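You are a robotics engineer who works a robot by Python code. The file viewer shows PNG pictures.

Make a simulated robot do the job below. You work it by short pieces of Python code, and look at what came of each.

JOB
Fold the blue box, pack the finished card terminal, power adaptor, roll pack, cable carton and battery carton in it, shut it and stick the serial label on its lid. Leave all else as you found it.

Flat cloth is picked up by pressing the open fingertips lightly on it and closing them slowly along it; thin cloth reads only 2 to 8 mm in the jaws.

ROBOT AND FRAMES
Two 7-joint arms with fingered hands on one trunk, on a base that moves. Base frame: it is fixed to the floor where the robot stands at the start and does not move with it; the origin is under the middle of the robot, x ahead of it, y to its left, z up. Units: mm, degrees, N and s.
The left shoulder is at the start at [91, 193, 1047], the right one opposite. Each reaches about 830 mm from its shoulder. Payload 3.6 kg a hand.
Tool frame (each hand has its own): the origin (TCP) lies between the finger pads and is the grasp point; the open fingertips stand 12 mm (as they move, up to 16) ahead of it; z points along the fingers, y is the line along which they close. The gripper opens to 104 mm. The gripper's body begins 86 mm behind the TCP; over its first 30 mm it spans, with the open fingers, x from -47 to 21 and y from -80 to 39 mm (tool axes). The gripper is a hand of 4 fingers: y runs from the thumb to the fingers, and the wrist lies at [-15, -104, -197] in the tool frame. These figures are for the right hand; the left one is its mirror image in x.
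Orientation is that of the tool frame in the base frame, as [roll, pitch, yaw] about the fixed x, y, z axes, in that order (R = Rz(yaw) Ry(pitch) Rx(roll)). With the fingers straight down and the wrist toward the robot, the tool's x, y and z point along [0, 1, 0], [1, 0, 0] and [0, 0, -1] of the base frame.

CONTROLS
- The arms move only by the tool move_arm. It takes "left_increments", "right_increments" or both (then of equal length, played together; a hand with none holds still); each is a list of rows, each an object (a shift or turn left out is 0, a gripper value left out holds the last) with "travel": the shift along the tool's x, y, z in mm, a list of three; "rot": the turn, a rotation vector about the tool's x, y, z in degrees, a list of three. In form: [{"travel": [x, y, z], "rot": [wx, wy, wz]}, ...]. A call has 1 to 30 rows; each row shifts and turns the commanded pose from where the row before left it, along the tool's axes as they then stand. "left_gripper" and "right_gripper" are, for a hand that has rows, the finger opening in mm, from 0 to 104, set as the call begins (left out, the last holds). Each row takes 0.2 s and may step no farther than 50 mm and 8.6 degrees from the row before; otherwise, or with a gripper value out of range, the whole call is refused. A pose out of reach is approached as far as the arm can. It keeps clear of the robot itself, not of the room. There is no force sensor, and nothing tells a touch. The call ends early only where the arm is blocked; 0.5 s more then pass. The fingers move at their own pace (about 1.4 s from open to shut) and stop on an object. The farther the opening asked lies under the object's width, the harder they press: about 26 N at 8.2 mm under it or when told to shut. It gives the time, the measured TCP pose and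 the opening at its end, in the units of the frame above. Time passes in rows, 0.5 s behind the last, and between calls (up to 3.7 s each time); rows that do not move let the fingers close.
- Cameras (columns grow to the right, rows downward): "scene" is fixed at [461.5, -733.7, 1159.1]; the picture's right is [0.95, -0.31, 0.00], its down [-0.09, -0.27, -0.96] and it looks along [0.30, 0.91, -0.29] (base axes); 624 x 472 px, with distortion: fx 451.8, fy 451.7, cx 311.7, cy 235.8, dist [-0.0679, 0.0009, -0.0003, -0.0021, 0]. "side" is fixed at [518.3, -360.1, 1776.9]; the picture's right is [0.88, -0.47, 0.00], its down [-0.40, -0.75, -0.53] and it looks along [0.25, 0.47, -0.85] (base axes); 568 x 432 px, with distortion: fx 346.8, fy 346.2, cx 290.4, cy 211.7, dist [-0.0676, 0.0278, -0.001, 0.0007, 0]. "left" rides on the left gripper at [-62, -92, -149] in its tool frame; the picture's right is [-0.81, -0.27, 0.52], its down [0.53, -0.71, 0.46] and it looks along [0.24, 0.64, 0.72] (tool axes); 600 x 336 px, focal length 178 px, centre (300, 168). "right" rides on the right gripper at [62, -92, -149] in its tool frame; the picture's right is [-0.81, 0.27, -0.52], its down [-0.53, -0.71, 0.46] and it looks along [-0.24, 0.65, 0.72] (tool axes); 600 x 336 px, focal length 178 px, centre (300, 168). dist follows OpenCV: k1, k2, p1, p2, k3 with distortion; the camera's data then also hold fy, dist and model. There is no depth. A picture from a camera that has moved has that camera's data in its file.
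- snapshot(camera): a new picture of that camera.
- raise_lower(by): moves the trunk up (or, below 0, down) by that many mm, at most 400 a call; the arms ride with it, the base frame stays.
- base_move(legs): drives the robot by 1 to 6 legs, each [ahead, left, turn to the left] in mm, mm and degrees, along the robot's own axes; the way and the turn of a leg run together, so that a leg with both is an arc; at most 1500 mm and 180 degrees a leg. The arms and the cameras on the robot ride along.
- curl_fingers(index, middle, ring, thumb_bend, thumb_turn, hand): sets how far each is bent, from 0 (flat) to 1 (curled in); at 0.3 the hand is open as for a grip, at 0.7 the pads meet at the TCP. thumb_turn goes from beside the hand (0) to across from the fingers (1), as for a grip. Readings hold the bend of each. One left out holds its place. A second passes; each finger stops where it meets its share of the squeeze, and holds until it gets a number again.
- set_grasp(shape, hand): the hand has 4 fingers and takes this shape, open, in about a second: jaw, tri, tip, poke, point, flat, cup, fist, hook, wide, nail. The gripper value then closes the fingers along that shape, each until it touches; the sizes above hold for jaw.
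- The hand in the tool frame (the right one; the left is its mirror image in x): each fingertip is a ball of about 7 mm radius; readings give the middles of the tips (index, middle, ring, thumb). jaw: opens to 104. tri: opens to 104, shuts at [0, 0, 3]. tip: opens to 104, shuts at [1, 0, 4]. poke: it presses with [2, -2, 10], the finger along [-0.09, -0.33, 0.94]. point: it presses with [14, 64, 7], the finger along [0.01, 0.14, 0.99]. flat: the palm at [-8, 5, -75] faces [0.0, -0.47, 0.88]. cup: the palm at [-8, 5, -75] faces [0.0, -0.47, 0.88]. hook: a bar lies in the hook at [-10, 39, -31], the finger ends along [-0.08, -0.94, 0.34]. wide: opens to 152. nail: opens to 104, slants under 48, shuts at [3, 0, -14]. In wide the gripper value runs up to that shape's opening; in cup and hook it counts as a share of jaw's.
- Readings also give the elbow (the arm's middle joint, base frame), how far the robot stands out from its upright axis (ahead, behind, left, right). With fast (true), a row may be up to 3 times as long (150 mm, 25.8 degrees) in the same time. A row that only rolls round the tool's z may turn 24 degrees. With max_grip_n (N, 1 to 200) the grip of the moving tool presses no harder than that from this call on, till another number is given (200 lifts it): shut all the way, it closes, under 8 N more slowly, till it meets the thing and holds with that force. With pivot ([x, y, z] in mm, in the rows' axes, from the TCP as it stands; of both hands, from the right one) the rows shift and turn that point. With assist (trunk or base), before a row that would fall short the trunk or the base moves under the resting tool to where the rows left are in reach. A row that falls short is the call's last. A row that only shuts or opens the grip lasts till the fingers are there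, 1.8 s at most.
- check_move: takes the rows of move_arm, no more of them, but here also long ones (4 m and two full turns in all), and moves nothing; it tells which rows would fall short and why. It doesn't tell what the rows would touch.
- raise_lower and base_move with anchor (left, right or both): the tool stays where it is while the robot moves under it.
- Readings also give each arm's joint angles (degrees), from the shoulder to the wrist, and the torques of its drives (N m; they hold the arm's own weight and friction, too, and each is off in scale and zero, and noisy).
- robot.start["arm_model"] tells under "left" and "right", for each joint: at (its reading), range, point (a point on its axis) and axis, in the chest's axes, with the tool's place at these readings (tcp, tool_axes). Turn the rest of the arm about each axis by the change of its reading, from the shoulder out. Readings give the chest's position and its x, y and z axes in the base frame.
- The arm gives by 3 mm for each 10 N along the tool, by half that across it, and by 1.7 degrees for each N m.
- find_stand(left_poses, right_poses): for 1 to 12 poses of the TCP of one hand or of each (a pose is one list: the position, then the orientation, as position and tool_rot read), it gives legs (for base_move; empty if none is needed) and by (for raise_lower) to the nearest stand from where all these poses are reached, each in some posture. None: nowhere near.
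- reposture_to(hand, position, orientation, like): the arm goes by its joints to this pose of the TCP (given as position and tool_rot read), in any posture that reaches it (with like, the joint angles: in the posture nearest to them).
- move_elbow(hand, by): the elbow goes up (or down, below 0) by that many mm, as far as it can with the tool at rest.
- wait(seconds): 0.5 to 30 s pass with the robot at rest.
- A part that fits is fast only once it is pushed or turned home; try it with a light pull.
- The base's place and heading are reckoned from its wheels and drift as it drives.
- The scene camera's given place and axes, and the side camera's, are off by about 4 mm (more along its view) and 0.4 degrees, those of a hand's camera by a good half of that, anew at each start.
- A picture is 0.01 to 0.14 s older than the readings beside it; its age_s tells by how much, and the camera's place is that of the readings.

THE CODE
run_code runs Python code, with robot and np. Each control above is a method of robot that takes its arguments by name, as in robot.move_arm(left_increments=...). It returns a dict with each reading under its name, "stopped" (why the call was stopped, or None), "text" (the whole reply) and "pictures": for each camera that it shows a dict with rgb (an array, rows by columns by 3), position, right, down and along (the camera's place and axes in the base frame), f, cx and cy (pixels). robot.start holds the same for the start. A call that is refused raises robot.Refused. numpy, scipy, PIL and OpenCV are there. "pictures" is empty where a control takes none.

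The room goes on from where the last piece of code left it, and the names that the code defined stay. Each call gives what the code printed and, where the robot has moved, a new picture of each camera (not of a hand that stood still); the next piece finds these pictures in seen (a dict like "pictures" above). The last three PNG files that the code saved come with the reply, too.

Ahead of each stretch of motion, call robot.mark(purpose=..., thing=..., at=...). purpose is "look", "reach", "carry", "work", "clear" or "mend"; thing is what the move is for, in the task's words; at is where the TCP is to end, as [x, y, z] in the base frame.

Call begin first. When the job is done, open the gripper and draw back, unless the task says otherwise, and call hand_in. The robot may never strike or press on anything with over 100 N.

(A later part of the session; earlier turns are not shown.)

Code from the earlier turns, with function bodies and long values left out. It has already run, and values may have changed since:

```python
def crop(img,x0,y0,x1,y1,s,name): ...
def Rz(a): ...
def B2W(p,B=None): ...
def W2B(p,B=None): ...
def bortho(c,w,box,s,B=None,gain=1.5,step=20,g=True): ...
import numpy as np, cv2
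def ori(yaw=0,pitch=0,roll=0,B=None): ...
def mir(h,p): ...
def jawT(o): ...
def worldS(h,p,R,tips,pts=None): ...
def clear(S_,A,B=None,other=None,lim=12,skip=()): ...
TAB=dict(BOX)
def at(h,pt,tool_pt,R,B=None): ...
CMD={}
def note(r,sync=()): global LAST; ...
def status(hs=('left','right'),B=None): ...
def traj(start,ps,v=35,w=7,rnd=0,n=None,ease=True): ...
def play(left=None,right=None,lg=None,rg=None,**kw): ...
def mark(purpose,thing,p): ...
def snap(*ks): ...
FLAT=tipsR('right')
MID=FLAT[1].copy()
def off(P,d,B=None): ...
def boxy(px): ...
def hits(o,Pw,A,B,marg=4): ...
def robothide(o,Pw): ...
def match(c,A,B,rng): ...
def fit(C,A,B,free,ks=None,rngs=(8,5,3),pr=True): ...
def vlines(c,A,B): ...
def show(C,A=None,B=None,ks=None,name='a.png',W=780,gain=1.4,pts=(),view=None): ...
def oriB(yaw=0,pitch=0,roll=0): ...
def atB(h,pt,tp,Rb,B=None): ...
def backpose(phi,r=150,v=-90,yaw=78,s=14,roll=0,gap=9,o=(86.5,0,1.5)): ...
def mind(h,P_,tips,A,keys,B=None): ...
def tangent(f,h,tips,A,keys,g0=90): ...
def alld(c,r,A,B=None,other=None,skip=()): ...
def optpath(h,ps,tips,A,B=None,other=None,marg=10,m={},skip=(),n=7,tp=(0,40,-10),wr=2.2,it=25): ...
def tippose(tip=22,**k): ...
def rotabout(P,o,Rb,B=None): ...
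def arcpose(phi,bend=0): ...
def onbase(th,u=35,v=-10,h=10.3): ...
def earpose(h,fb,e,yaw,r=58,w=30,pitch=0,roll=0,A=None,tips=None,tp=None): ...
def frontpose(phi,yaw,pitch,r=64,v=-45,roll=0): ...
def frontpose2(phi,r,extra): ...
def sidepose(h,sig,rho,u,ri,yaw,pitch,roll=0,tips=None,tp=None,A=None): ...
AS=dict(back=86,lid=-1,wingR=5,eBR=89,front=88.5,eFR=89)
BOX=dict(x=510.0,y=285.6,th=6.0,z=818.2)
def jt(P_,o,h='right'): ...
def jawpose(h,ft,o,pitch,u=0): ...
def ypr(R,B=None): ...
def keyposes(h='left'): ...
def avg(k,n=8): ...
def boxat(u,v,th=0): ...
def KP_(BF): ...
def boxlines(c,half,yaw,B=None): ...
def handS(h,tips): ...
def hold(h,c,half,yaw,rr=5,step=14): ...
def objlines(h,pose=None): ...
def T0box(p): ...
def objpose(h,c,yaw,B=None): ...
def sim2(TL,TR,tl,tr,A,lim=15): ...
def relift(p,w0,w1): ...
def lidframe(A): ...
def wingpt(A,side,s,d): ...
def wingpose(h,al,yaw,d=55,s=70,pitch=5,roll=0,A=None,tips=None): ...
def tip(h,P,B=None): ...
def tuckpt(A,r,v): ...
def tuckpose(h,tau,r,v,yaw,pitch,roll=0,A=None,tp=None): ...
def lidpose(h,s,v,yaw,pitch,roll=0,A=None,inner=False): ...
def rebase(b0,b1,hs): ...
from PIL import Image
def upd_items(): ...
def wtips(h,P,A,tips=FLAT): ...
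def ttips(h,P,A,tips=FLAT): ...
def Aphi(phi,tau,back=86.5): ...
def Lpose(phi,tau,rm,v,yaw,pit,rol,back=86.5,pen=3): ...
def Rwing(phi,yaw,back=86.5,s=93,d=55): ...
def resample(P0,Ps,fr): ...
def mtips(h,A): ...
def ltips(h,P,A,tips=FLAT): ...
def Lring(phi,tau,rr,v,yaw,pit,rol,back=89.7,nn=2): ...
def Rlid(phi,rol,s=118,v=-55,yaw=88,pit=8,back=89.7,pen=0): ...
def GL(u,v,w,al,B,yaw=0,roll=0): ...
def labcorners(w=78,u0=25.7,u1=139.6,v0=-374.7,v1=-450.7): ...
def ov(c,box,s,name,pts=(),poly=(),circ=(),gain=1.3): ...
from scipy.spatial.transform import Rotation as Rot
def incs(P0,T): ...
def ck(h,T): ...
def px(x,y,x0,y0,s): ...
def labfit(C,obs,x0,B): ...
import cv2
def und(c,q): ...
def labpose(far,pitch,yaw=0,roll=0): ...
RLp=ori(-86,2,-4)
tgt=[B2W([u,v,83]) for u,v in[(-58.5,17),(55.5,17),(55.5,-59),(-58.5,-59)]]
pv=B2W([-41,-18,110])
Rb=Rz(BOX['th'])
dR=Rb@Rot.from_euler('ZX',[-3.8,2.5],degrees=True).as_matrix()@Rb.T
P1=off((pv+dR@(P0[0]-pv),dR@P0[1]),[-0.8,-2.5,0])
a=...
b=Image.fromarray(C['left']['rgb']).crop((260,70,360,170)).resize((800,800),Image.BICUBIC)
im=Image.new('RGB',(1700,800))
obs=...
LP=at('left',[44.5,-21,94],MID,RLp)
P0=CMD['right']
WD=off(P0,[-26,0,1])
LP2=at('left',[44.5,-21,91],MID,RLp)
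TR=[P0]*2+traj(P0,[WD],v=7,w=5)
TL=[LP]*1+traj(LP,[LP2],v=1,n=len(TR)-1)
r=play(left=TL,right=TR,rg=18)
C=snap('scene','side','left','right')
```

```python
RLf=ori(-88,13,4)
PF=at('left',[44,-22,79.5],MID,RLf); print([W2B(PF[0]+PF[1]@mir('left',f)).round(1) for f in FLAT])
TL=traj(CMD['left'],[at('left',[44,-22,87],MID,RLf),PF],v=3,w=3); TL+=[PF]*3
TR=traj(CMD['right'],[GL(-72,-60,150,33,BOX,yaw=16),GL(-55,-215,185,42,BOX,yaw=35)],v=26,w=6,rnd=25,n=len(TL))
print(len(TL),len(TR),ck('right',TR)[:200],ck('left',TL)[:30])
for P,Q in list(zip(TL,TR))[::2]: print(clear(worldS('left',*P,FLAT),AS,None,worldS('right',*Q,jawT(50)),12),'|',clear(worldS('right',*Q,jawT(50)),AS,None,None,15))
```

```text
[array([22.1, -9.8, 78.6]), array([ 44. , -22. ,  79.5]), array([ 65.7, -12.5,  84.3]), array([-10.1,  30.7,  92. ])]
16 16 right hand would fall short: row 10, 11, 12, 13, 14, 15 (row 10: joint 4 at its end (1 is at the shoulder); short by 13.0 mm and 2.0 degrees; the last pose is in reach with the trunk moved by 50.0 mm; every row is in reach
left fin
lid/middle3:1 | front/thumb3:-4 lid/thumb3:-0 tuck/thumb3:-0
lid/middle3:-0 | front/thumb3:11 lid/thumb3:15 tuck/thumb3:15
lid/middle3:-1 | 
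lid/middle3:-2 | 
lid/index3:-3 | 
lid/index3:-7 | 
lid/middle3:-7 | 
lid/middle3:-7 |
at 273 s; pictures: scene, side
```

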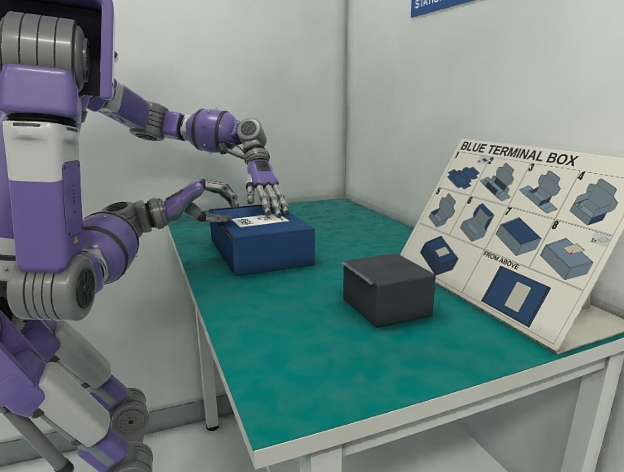

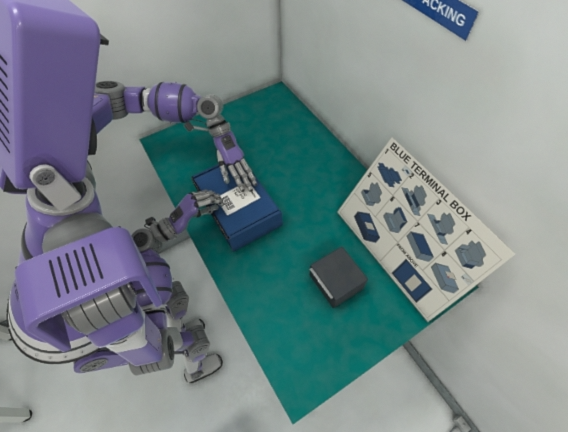

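```python
RLf=ori(-88,12,2)
PF=at('left',[44,-22,79.5],MID,RLf)
TL=traj(CMD['left'],[at('left',[44,-22,87],MID,RLf),PF],v=4,w=4); TL+=[PF]*2
for rest in [GL(-50,-225,140,33,BOX,yaw=25),GL(-35,-225,135,33,BOX,yaw=25),GL(-35,-200,135,33,BOX,yaw=30)]:
    TR=traj(CMD['right'],[GL(-70,-55,142,31,BOX,yaw=10),rest],v=26,w=6,rnd=25,n=len(TL)); s=ck('right',TR); print(len(TL),len(TR),s[:120])
    if s.startswith('every'): break
print([clear(worldS('right',*Q,jawT(18)),AS,None,None,12) for Q in TR])
if s.startswith('every'):
    mark('work','serial label',PF)
    r=play(left=TL,right=TR); print(r['stopped']); status()
    C=snap('scene','side','left','right')
    ov(C['scene'],(195,150,335,280),7,'/tmp/c1.png',poly=[tgt],gain=1.1)
    ov(C['side'],(180,135,300,255),8,'/tmp/c2.png',poly=[tgt],gain=1.0)
    ov(C['left'],(230,40,480,290),4,'/tmp/c3.png',poly=[tgt],gain=1.2)
```

```text
12 12 every row is in reach
right fingertips at the last pose, as now bent (base frame): [[623.0, 52.0, 967.0], [631.0, 38.0, 
['front/thumb2:8', '', '', '', '', '', '', '', '', '', '', '']
None
left tcp [31.9 79.6 42.6] meas-cmd [0.2 2.1 3.9] rot [-1.9 -0.3  0.3] flat open 95.8 bend [0.0, 0.0, 0.0, 0.7, 0.0]
   tips [[21.9, -8.8, 90.1], [45.4, -19.5, 89.8], [66.4, -8.1, 90.2], [-8.3, 33.1, 100.8]] tool [[11.8, 96.9, -25.5], [-11.2, 108.0, -21.5], [-32.7, 97.6, -23.6], [39.8, 57.9, -47.2]]
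   q [ 63  58 -58  92 116 -58 -80] tq [7.21, 6.48, 3.97, 0.22, -1.08, 0.02, 0.23] elbow [-228.3  305.   270.9]
right tcp [ -52.9 -223.1  139. ] meas-cmd [-2.9  1.9 -1. ] rot [0.2 0.1 0.2] jaw open 18.4 bend [0.64, 0.63, 0.63, 0.62, 1.0]
   tips [[-45.4, -212.2, 149.7], [-37.0, -227.8, 150.2], [-32.6, -244.6, 153.0], [-58.8, -225.5, 123.0]] tool [[6.7, 15.1, 3.7], [-11.0, 16.1, 4.2], [-28.0, 16.8, 0.0], [0.3, -16.9, 3.3]]
   q [ 14  68 -54 137  94  47 -63] tq [1.65, 6.82, 3.67, 3.85, -0.81, 0.46, -0.02] elbow [-365.5 -607.7  264.1]
t 276.3 chest [-381.6 -136.2  413.5] bow 22.6 base [248.1, 137.3, 3.9]
at 276 s; pictures: scene, right, left, side, c1.png, c2.png, c3.png
```

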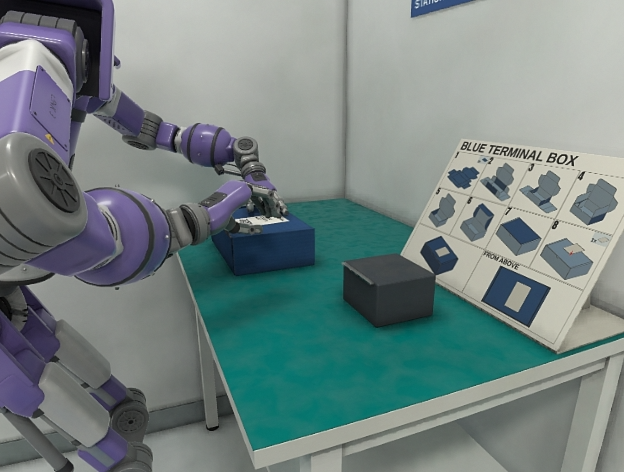

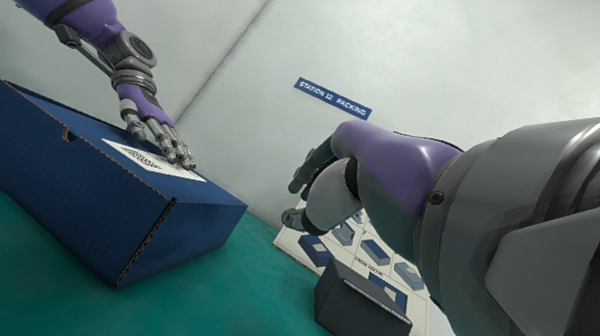

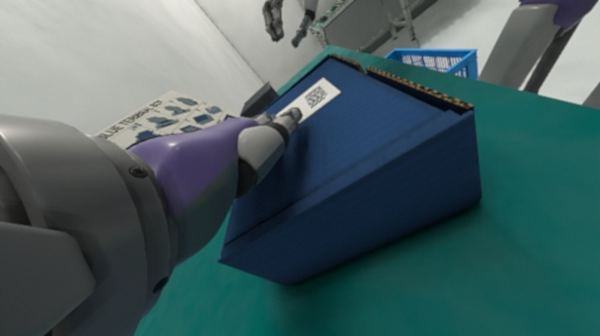

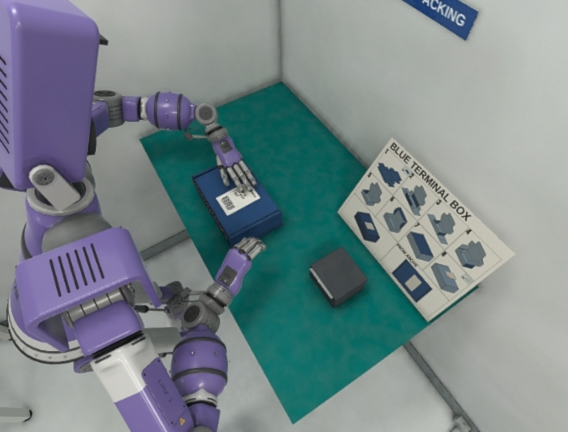

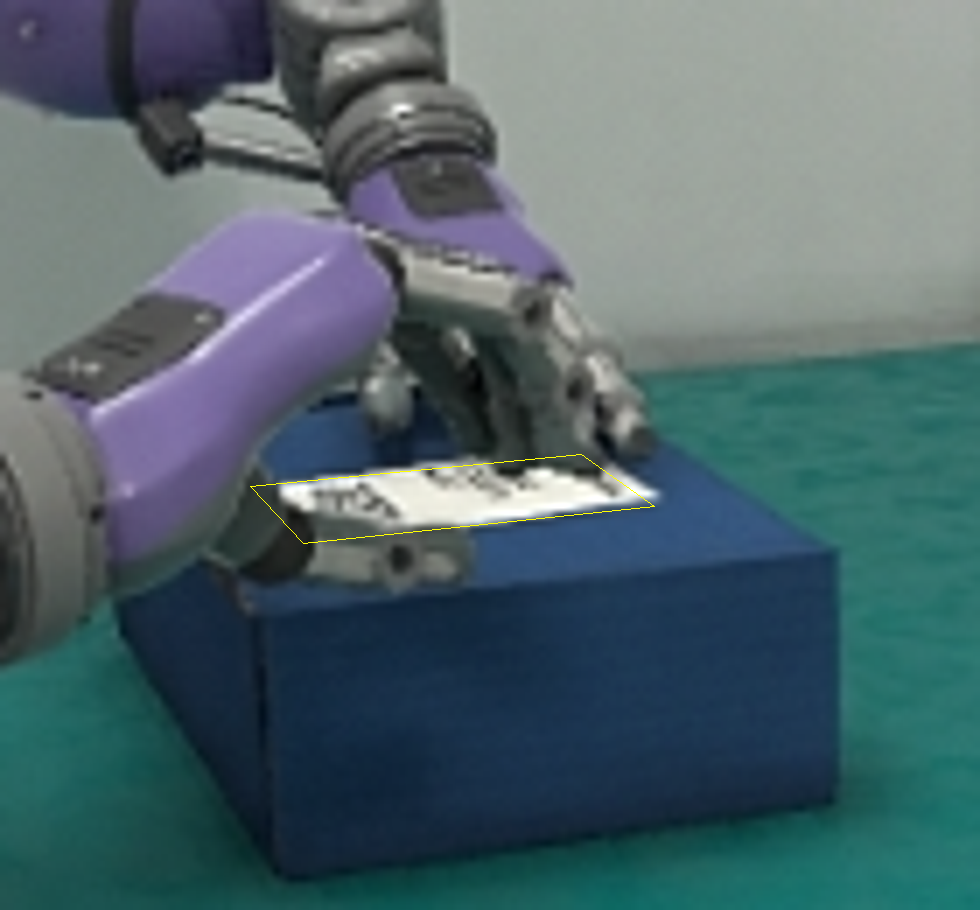

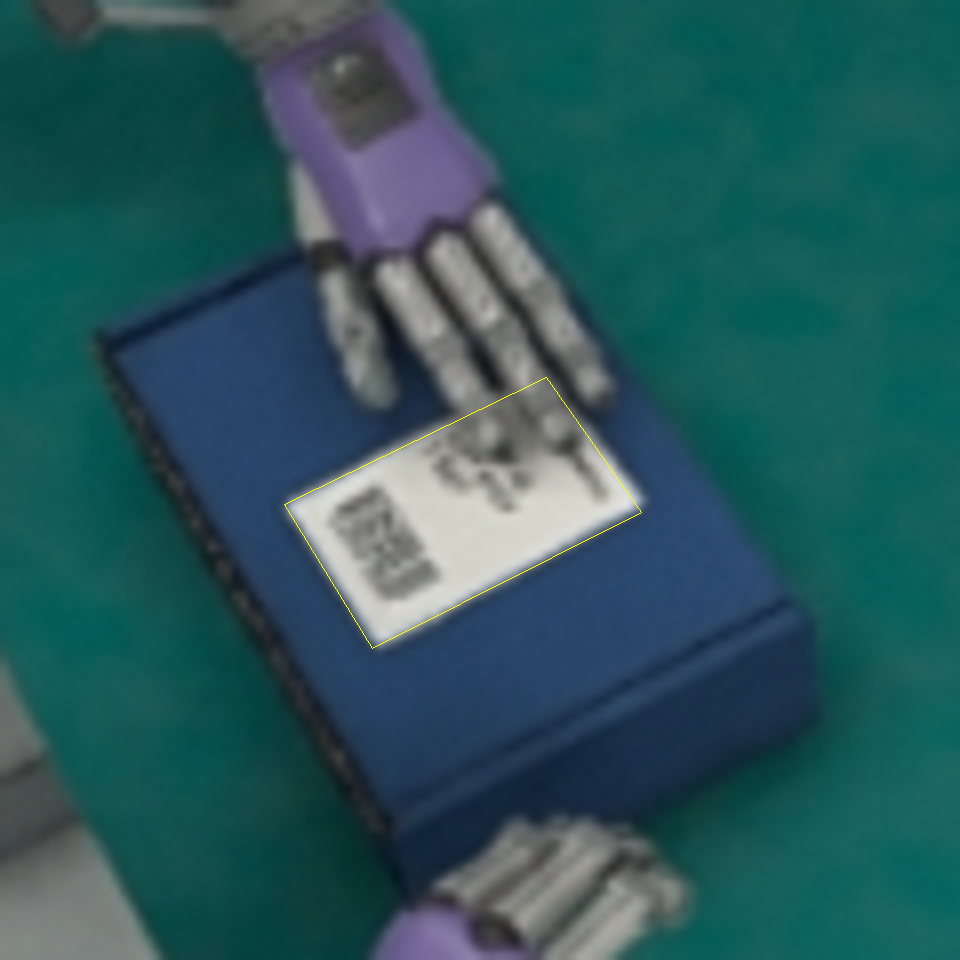

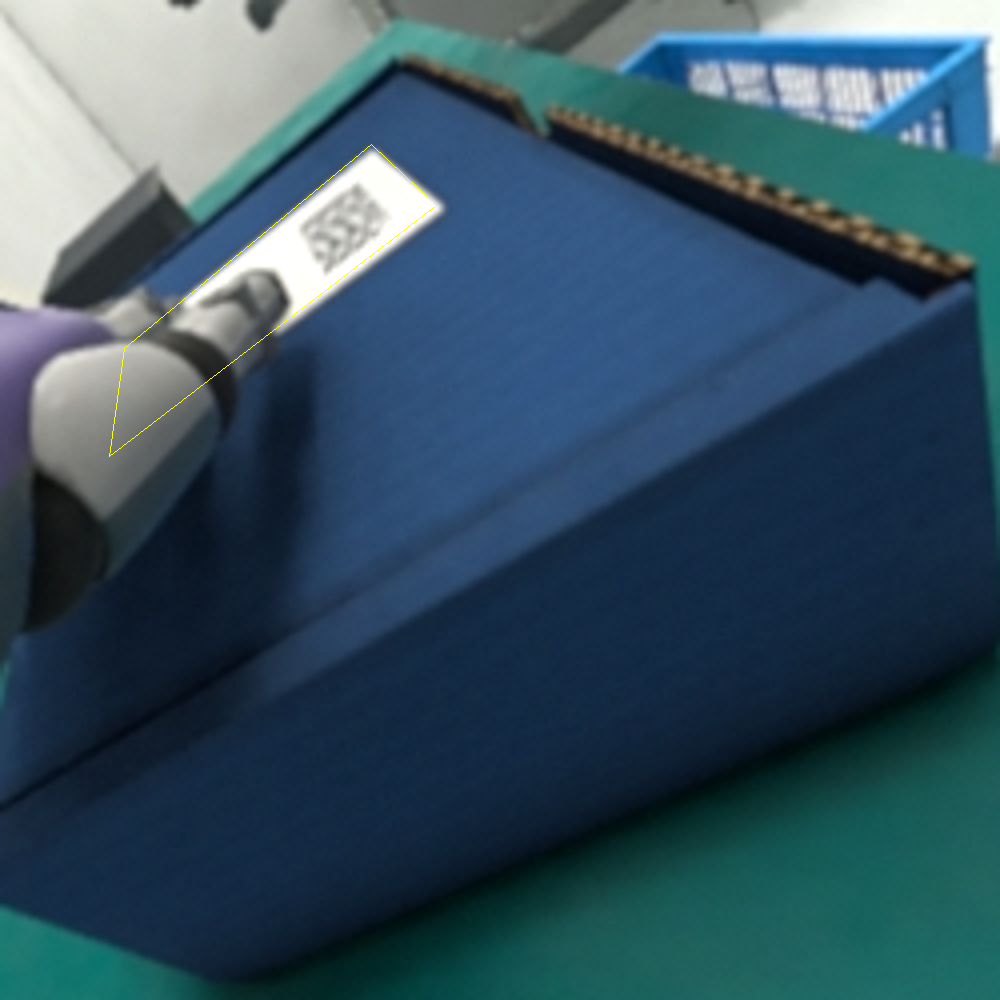

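```python
CA=avg('side')
S1=at('left',[40,-25,84.5],MID,RLf); S2=at('left',[24,-34,84.5],MID,RLf)
TL=traj(CMD['left'],[S1,S2],v=6,w=4,rnd=3); TR=[CMD['right']]*len(TL); print(len(TL))
mark('work','serial label',S2)
r=play(left=TL,right=TR,rg=60,max_grip_n=200); print(r['stopped']); status()
CB=avg('side'); C=snap('scene','left','right')
ov(CB,(180,135,300,255),8,'/tmp/c2.png',poly=[tgt],gain=1.0)
ov(C['left'],(230,40,480,290),4,'/tmp/c3.png',poly=[tgt],gain=1.2)
```

```text
6
None
left tcp [12.2 67.7 46.4] meas-cmd [0.6 2.2 2.7] rot [-1.3 -0.2  1. ] flat open 0.1 bend [0.0, 0.0, 0.0, 0.7, 0.0]
   tips [[2.8, -20.2, 93.0], [27.9, -30.9, 89.3], [47.0, -20.4, 93.3], [-27.3, 20.0, 104.2]] tool [[12.4, 95.7, -25.8], [-12.0, 106.4, -18.5], [-31.7, 97.9, -23.9], [39.8, 57.9, -47.2]]
   q [ 62  60 -58  98 113 -54 -75] tq [7.68, 5.75, 3.66, 2.23, -0.25, -0.81, 0.13] elbow [-240.7  315.6  277.1]
right tcp [ -52.3 -222.8  138.9] meas-cmd [-2.3  2.2 -1.1] rot [ 0.   0.1 -0.1] jaw open 57.4 bend [0.47, 0.47, 0.47, 0.49, 1.0]
   tips [[-34.8, -207.1, 166.6], [-26.4, -222.4, 167.5], [-21.6, -239.2, 170.7], [-69.0, -230.8, 105.5]] tool [[6.9, 35.5, 3.7], [-10.5, 36.9, 4.2], [-27.7, 38.1, 0.2], [-0.3, -38.1, 2.8]]
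   q [ 14  68 -54 137  94  47 -63] tq [2.21, 7.08, 3.2, 4.06, -0.93, 0.3, -0.05] elbow [-365.5 -607.7  264.1]
t 278.0 chest [-380.4 -135.5  412.8] bow 22.6 base [248.1, 137.3, 3.9]
at 278 s; pictures: scene, right, left, side, c2.png, c3.png
```

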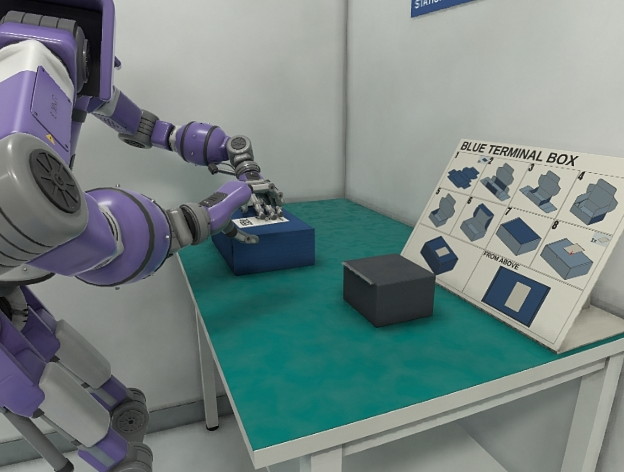

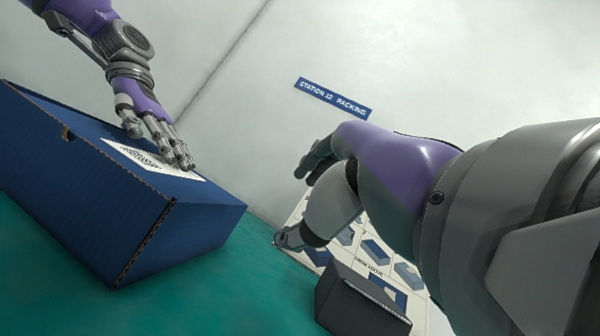

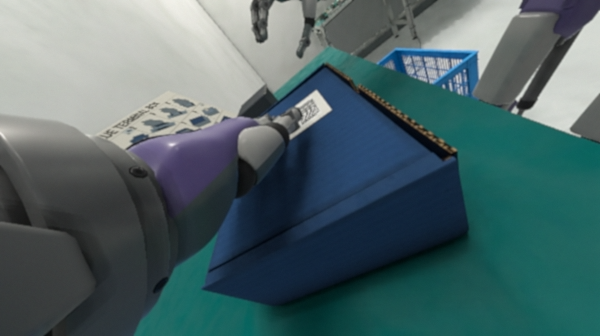

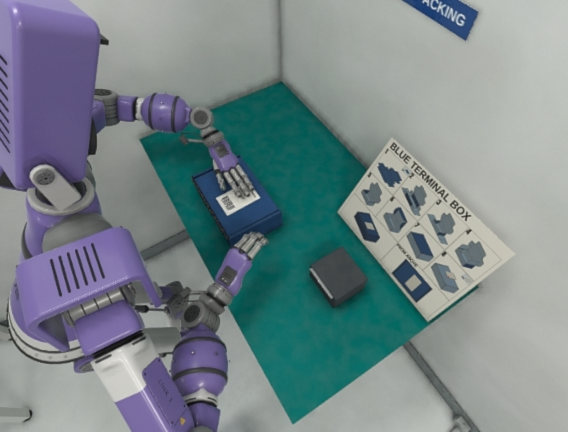

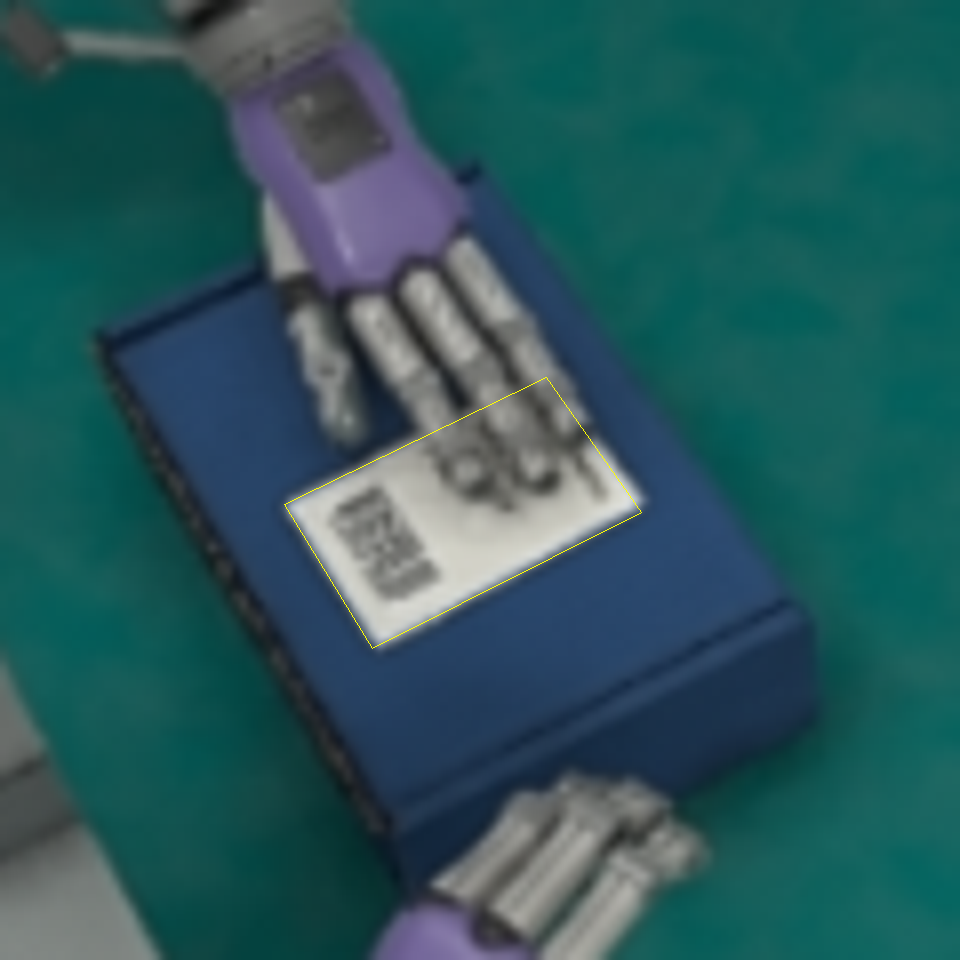

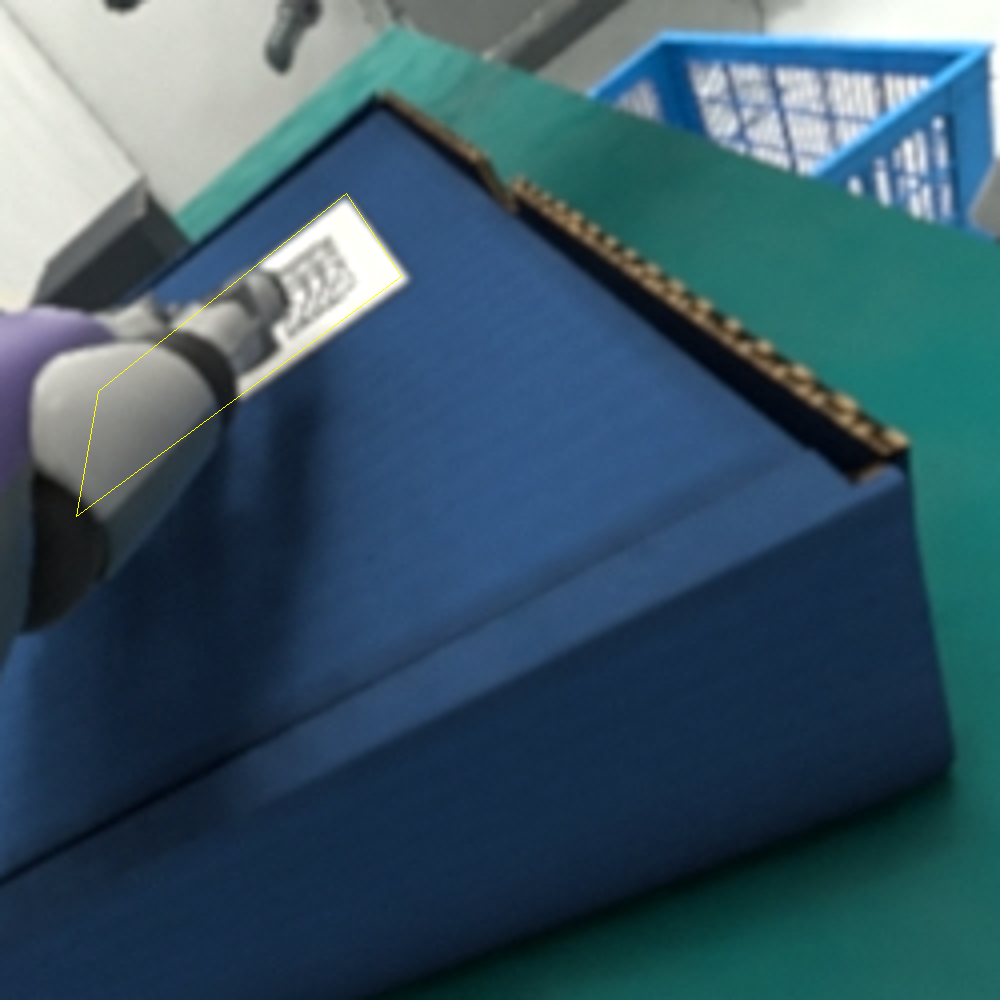

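```python
pts=[(0,-43,83.5),(-28,-44,82.5),(-33,-25,79.5),(-29,-6,82),(0,-4,83.5),(24,-4,84.5)]
TL=traj(CMD['left'],[at('left',p,MID,RLf) for p in pts],v=13,w=4,rnd=8); print(len(TL),ck('left',TL)[:60])
print([clear(worldS('left',*P,FLAT),AS,None,worldS('right',*CMD['right'],jawT(60)),3) for P in TL[::3]])
mark('work','serial label',TL[-1])
r=play(left=TL); print(r['stopped']); status(('left',))
if r['stopped'] is None:
    END=at('left',[-10,150,190],MID,ori(-72,12,0))
    TL=traj(CMD['left'],[at('left',[24,4,112],MID,RLf),END],v=26,w=5,rnd=20); s=ck('left',TL); print(len(TL),s[:100])
    print([W2B(P[0]+P[1]@mir('left',[-15,-104,-197]),TAB).round() for P in TL[-2:]])
    if s.startswith('every'):
        mark('clear','blue box',END)
        r=play(left=TL); print(r['stopped']); status()
C=snap('scene','side','left','right')
```

```text
13 every row is in reach
left fingertips at the last pose, as n
['lid/middle3:-6', 'lid/middle3:-6', 'lid/middle3:-9', 'lid/middle3:-6', 'lid/middle3:-5']
None
left tcp [ 9.4 95.4 46.1] meas-cmd [-2.3 -0.1  2.4] rot [-1.2 -0.2 -0.4] flat open 95.9 bend [0.0, 0.0, 0.01, 0.7, 0.0]
   tips [[-0.3, 7.1, 90.4], [20.3, -3.7, 89.2], [41.6, 6.9, 93.0], [-31.3, 48.6, 103.7]] tool [[10.5, 95.9, -23.5], [-9.7, 106.5, -18.9], [-31.4, 97.5, -24.1], [39.8, 57.9, -47.2]]
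   q [ 61  63 -58  96 118 -57 -81] tq [9.92, 7.57, 6.04, 0.31, -0.58, 0.92, 0.44] elbow [-246.2  319.9  285.9]
t 281.1 chest [-381.7 -135.7  414.5] bow 22.6 base [248.1, 137.3, 3.9]
9 every row is in reach
left fingertips at the last pose, as now bent (base frame): [[605.0, 420.0, 10
[array([-80., 342., 315.]), array([-85., 348., 319.])]
None
left tcp [-51.1 244.  147.6] meas-cmd [-0.4  2.2 -2. ] rot [-0.2  0.   0.3] flat open 95.9 bend [0.0, 0.0, 0.01, 0.7, 0.0]
   tips [[-33.2, 156.5, 190.9], [-10.4, 152.0, 188.6], [7.1, 168.2, 191.7], [-74.2, 187.3, 206.0]] tool [[10.5, 95.9, -23.5], [-9.7, 106.5, -18.9], [-31.4, 97.5, -24.1], [39.8, 57.9, -47.2]]
   q [ 53  97 -53 105 145 -54 -90] tq [6.4, 10.17, 8.05, -0.67, 0.91, -0.02, 0.39] elbow [-354.7  368.6  426.4]
right tcp [ -52.3 -222.8  138.9] meas-cmd [-2.3  2.2 -1.1] rot [ 0.   0.1 -0.2] jaw open 57.4 bend [0.47, 0.47, 0.47, 0.49, 1.0]
   tips [[-34.8, -207.2, 166.6], [-26.4, -222.5, 167.5], [-21.7, -239.2, 170.7], [-69.0, -230.8, 105.5]] tool [[6.9, 35.5, 3.7], [-10.5, 36.9, 4.2], [-27.7, 38.1, 0.2], [-0.3, -38.1, 2.8]]
   q [ 14  68 -54 137  94  47 -63] tq [2.18, 6.71, 3.81, 4.0, -0.83, 0.3, 0.05] elbow [-365.5 -607.7  264.1]
t 283.6 chest [-380.3 -136.1  413.7] bow 22.6 base [248.1, 137.3, 3.9]
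at 284 s; pictures: scene, left, side
```

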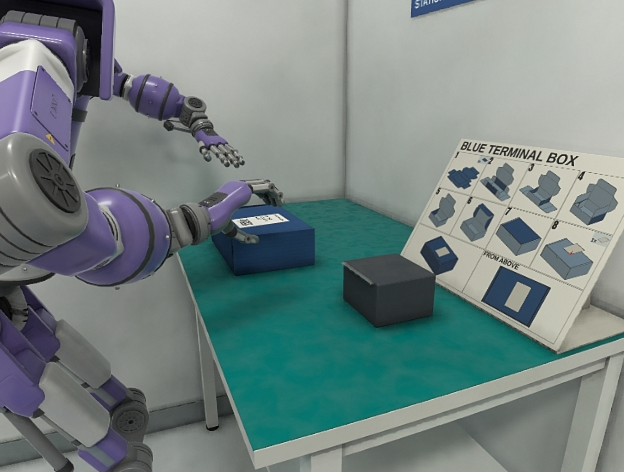

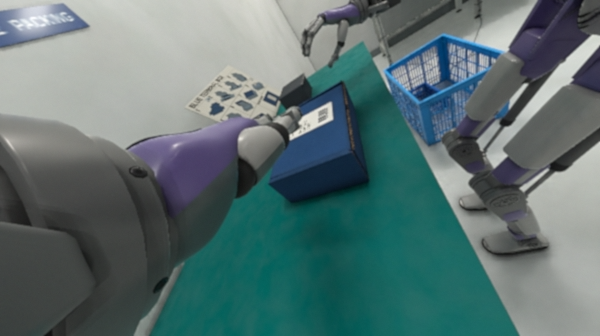

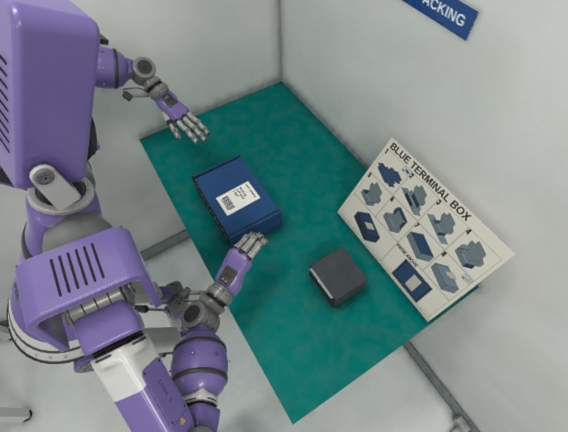

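```python
r=note(robot.wait(seconds=3))
C={k:avg(k) for k in('scene','side','left','right')}
res=fit(C,dict(AS,back=89,lid=92),BOX,['x','y','th','back','lid','front']); BF=res[1]
im=np.array(bortho(C['side'],83,(-120,120,-165,165),3,BF,1.1,20)); Image.fromarray(im).save('/tmp/c1.png')
g=np.array(bortho(C['side'],83,(-80,80,-110,110),3,BF,1.0,20,False)).astype(float).mean(2)>125
import scipy.ndimage as ndi
g=ndi.binary_fill_holes(g); (cx,cy),(a,b),ang=cv2.minAreaRect(np.argwhere(g)[:,::-1].astype('float32')); print('label centre u %.1f v %.1f size %.0f x %.0f ang %.1f'%(80-cy/3,110-cx/3,a/3,b/3,ang))
crop(np.clip(C['right']['rgb'].astype(float)*1.5,0,255).astype('uint8'),0,60,270,300,4,'/tmp/c2.png')
s0=robot.start['pictures']['side']['rgb']; Image.fromarray(np.hstack([s0,C['side']['rgb'].astype('uint8')])).resize((1704,648),Image.LANCZOS).save('/tmp/c3.png')
```

```text
x=653.0(0.2) y=267.2(0.2) th=4.0(0.1) back=91.6(0.3) lid=89.5(0.4) front=87.8(0.4) n [257, 402, 321, 283] med 1.05
label centre u -0.5 v -19.6 size 118 x 79 ang 87.8
at 287 s; pictures: scene, side, c1.png, c2.png, c3.png
```

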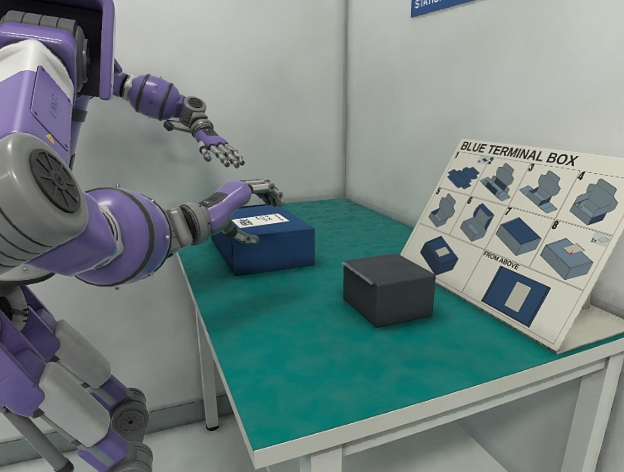

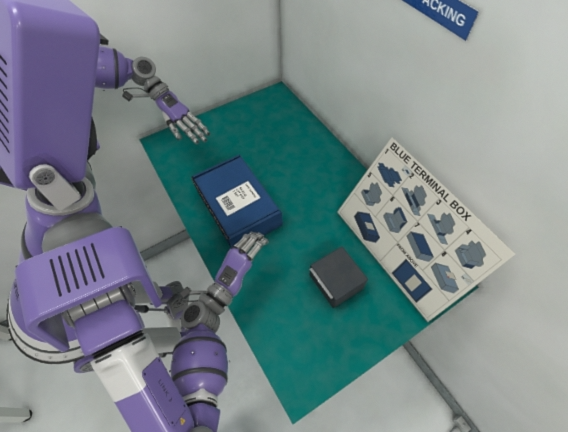

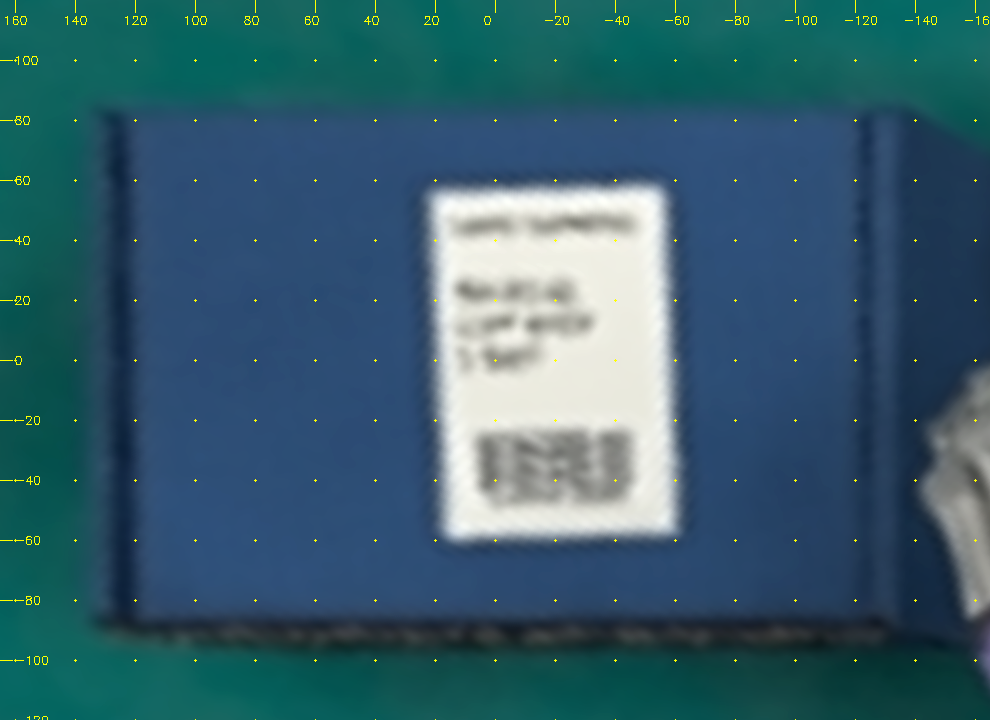

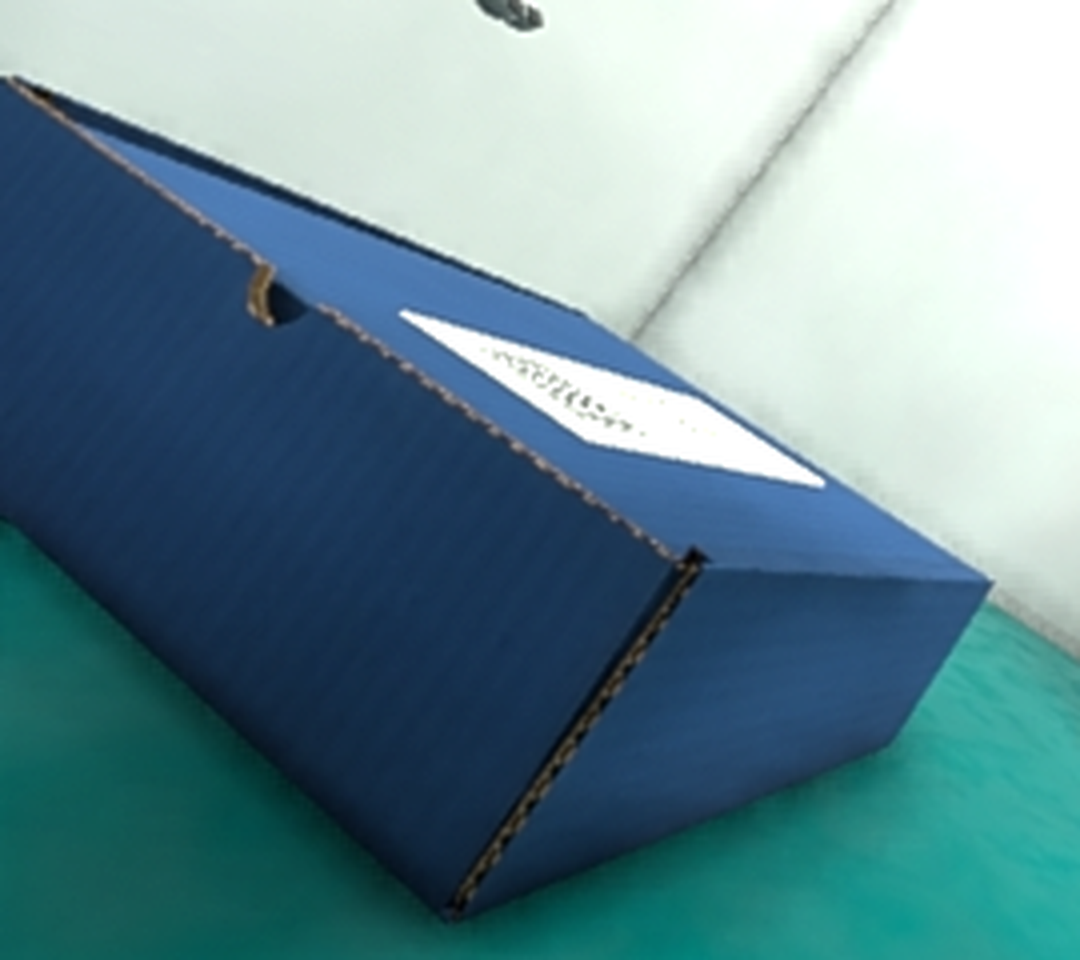

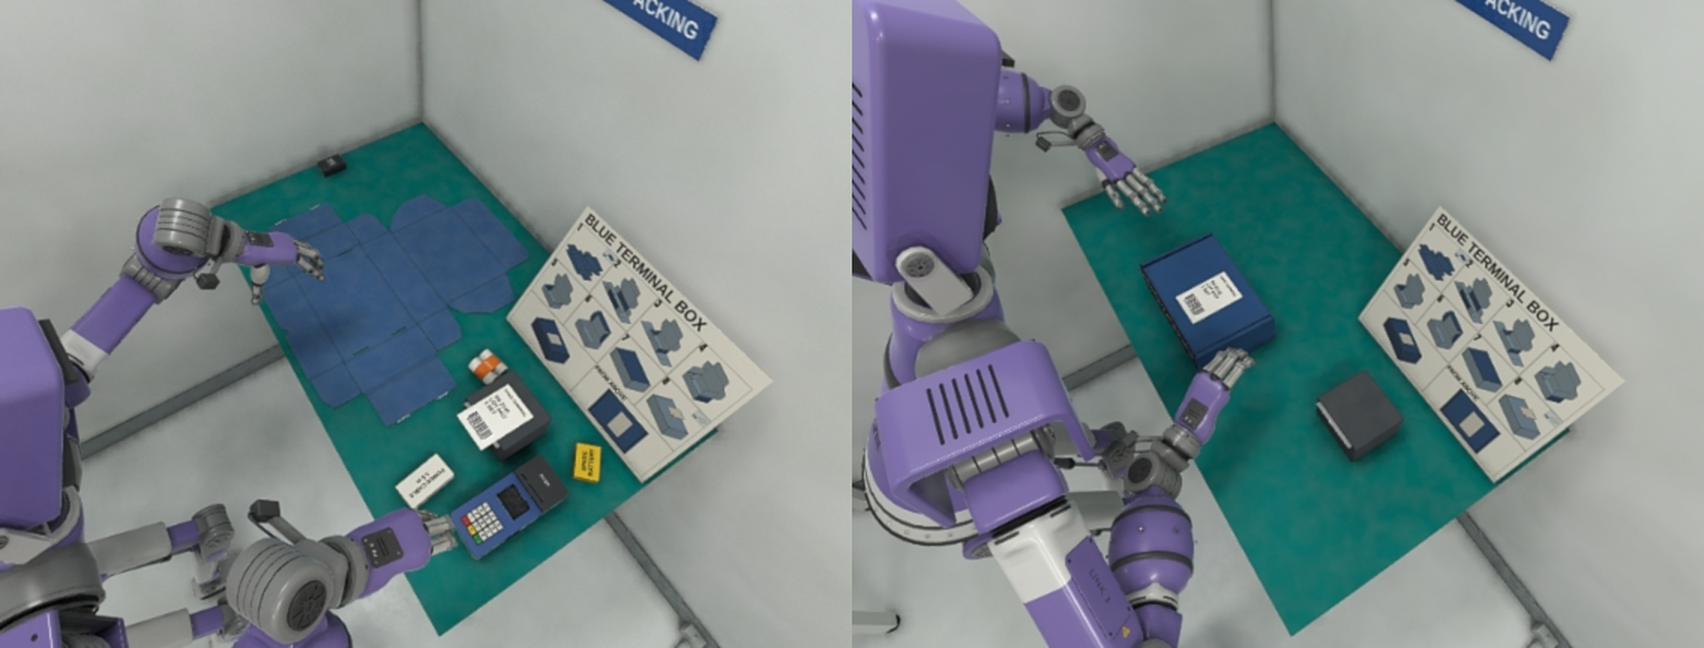

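Request:
hand_in()

```text
Handed in.
```

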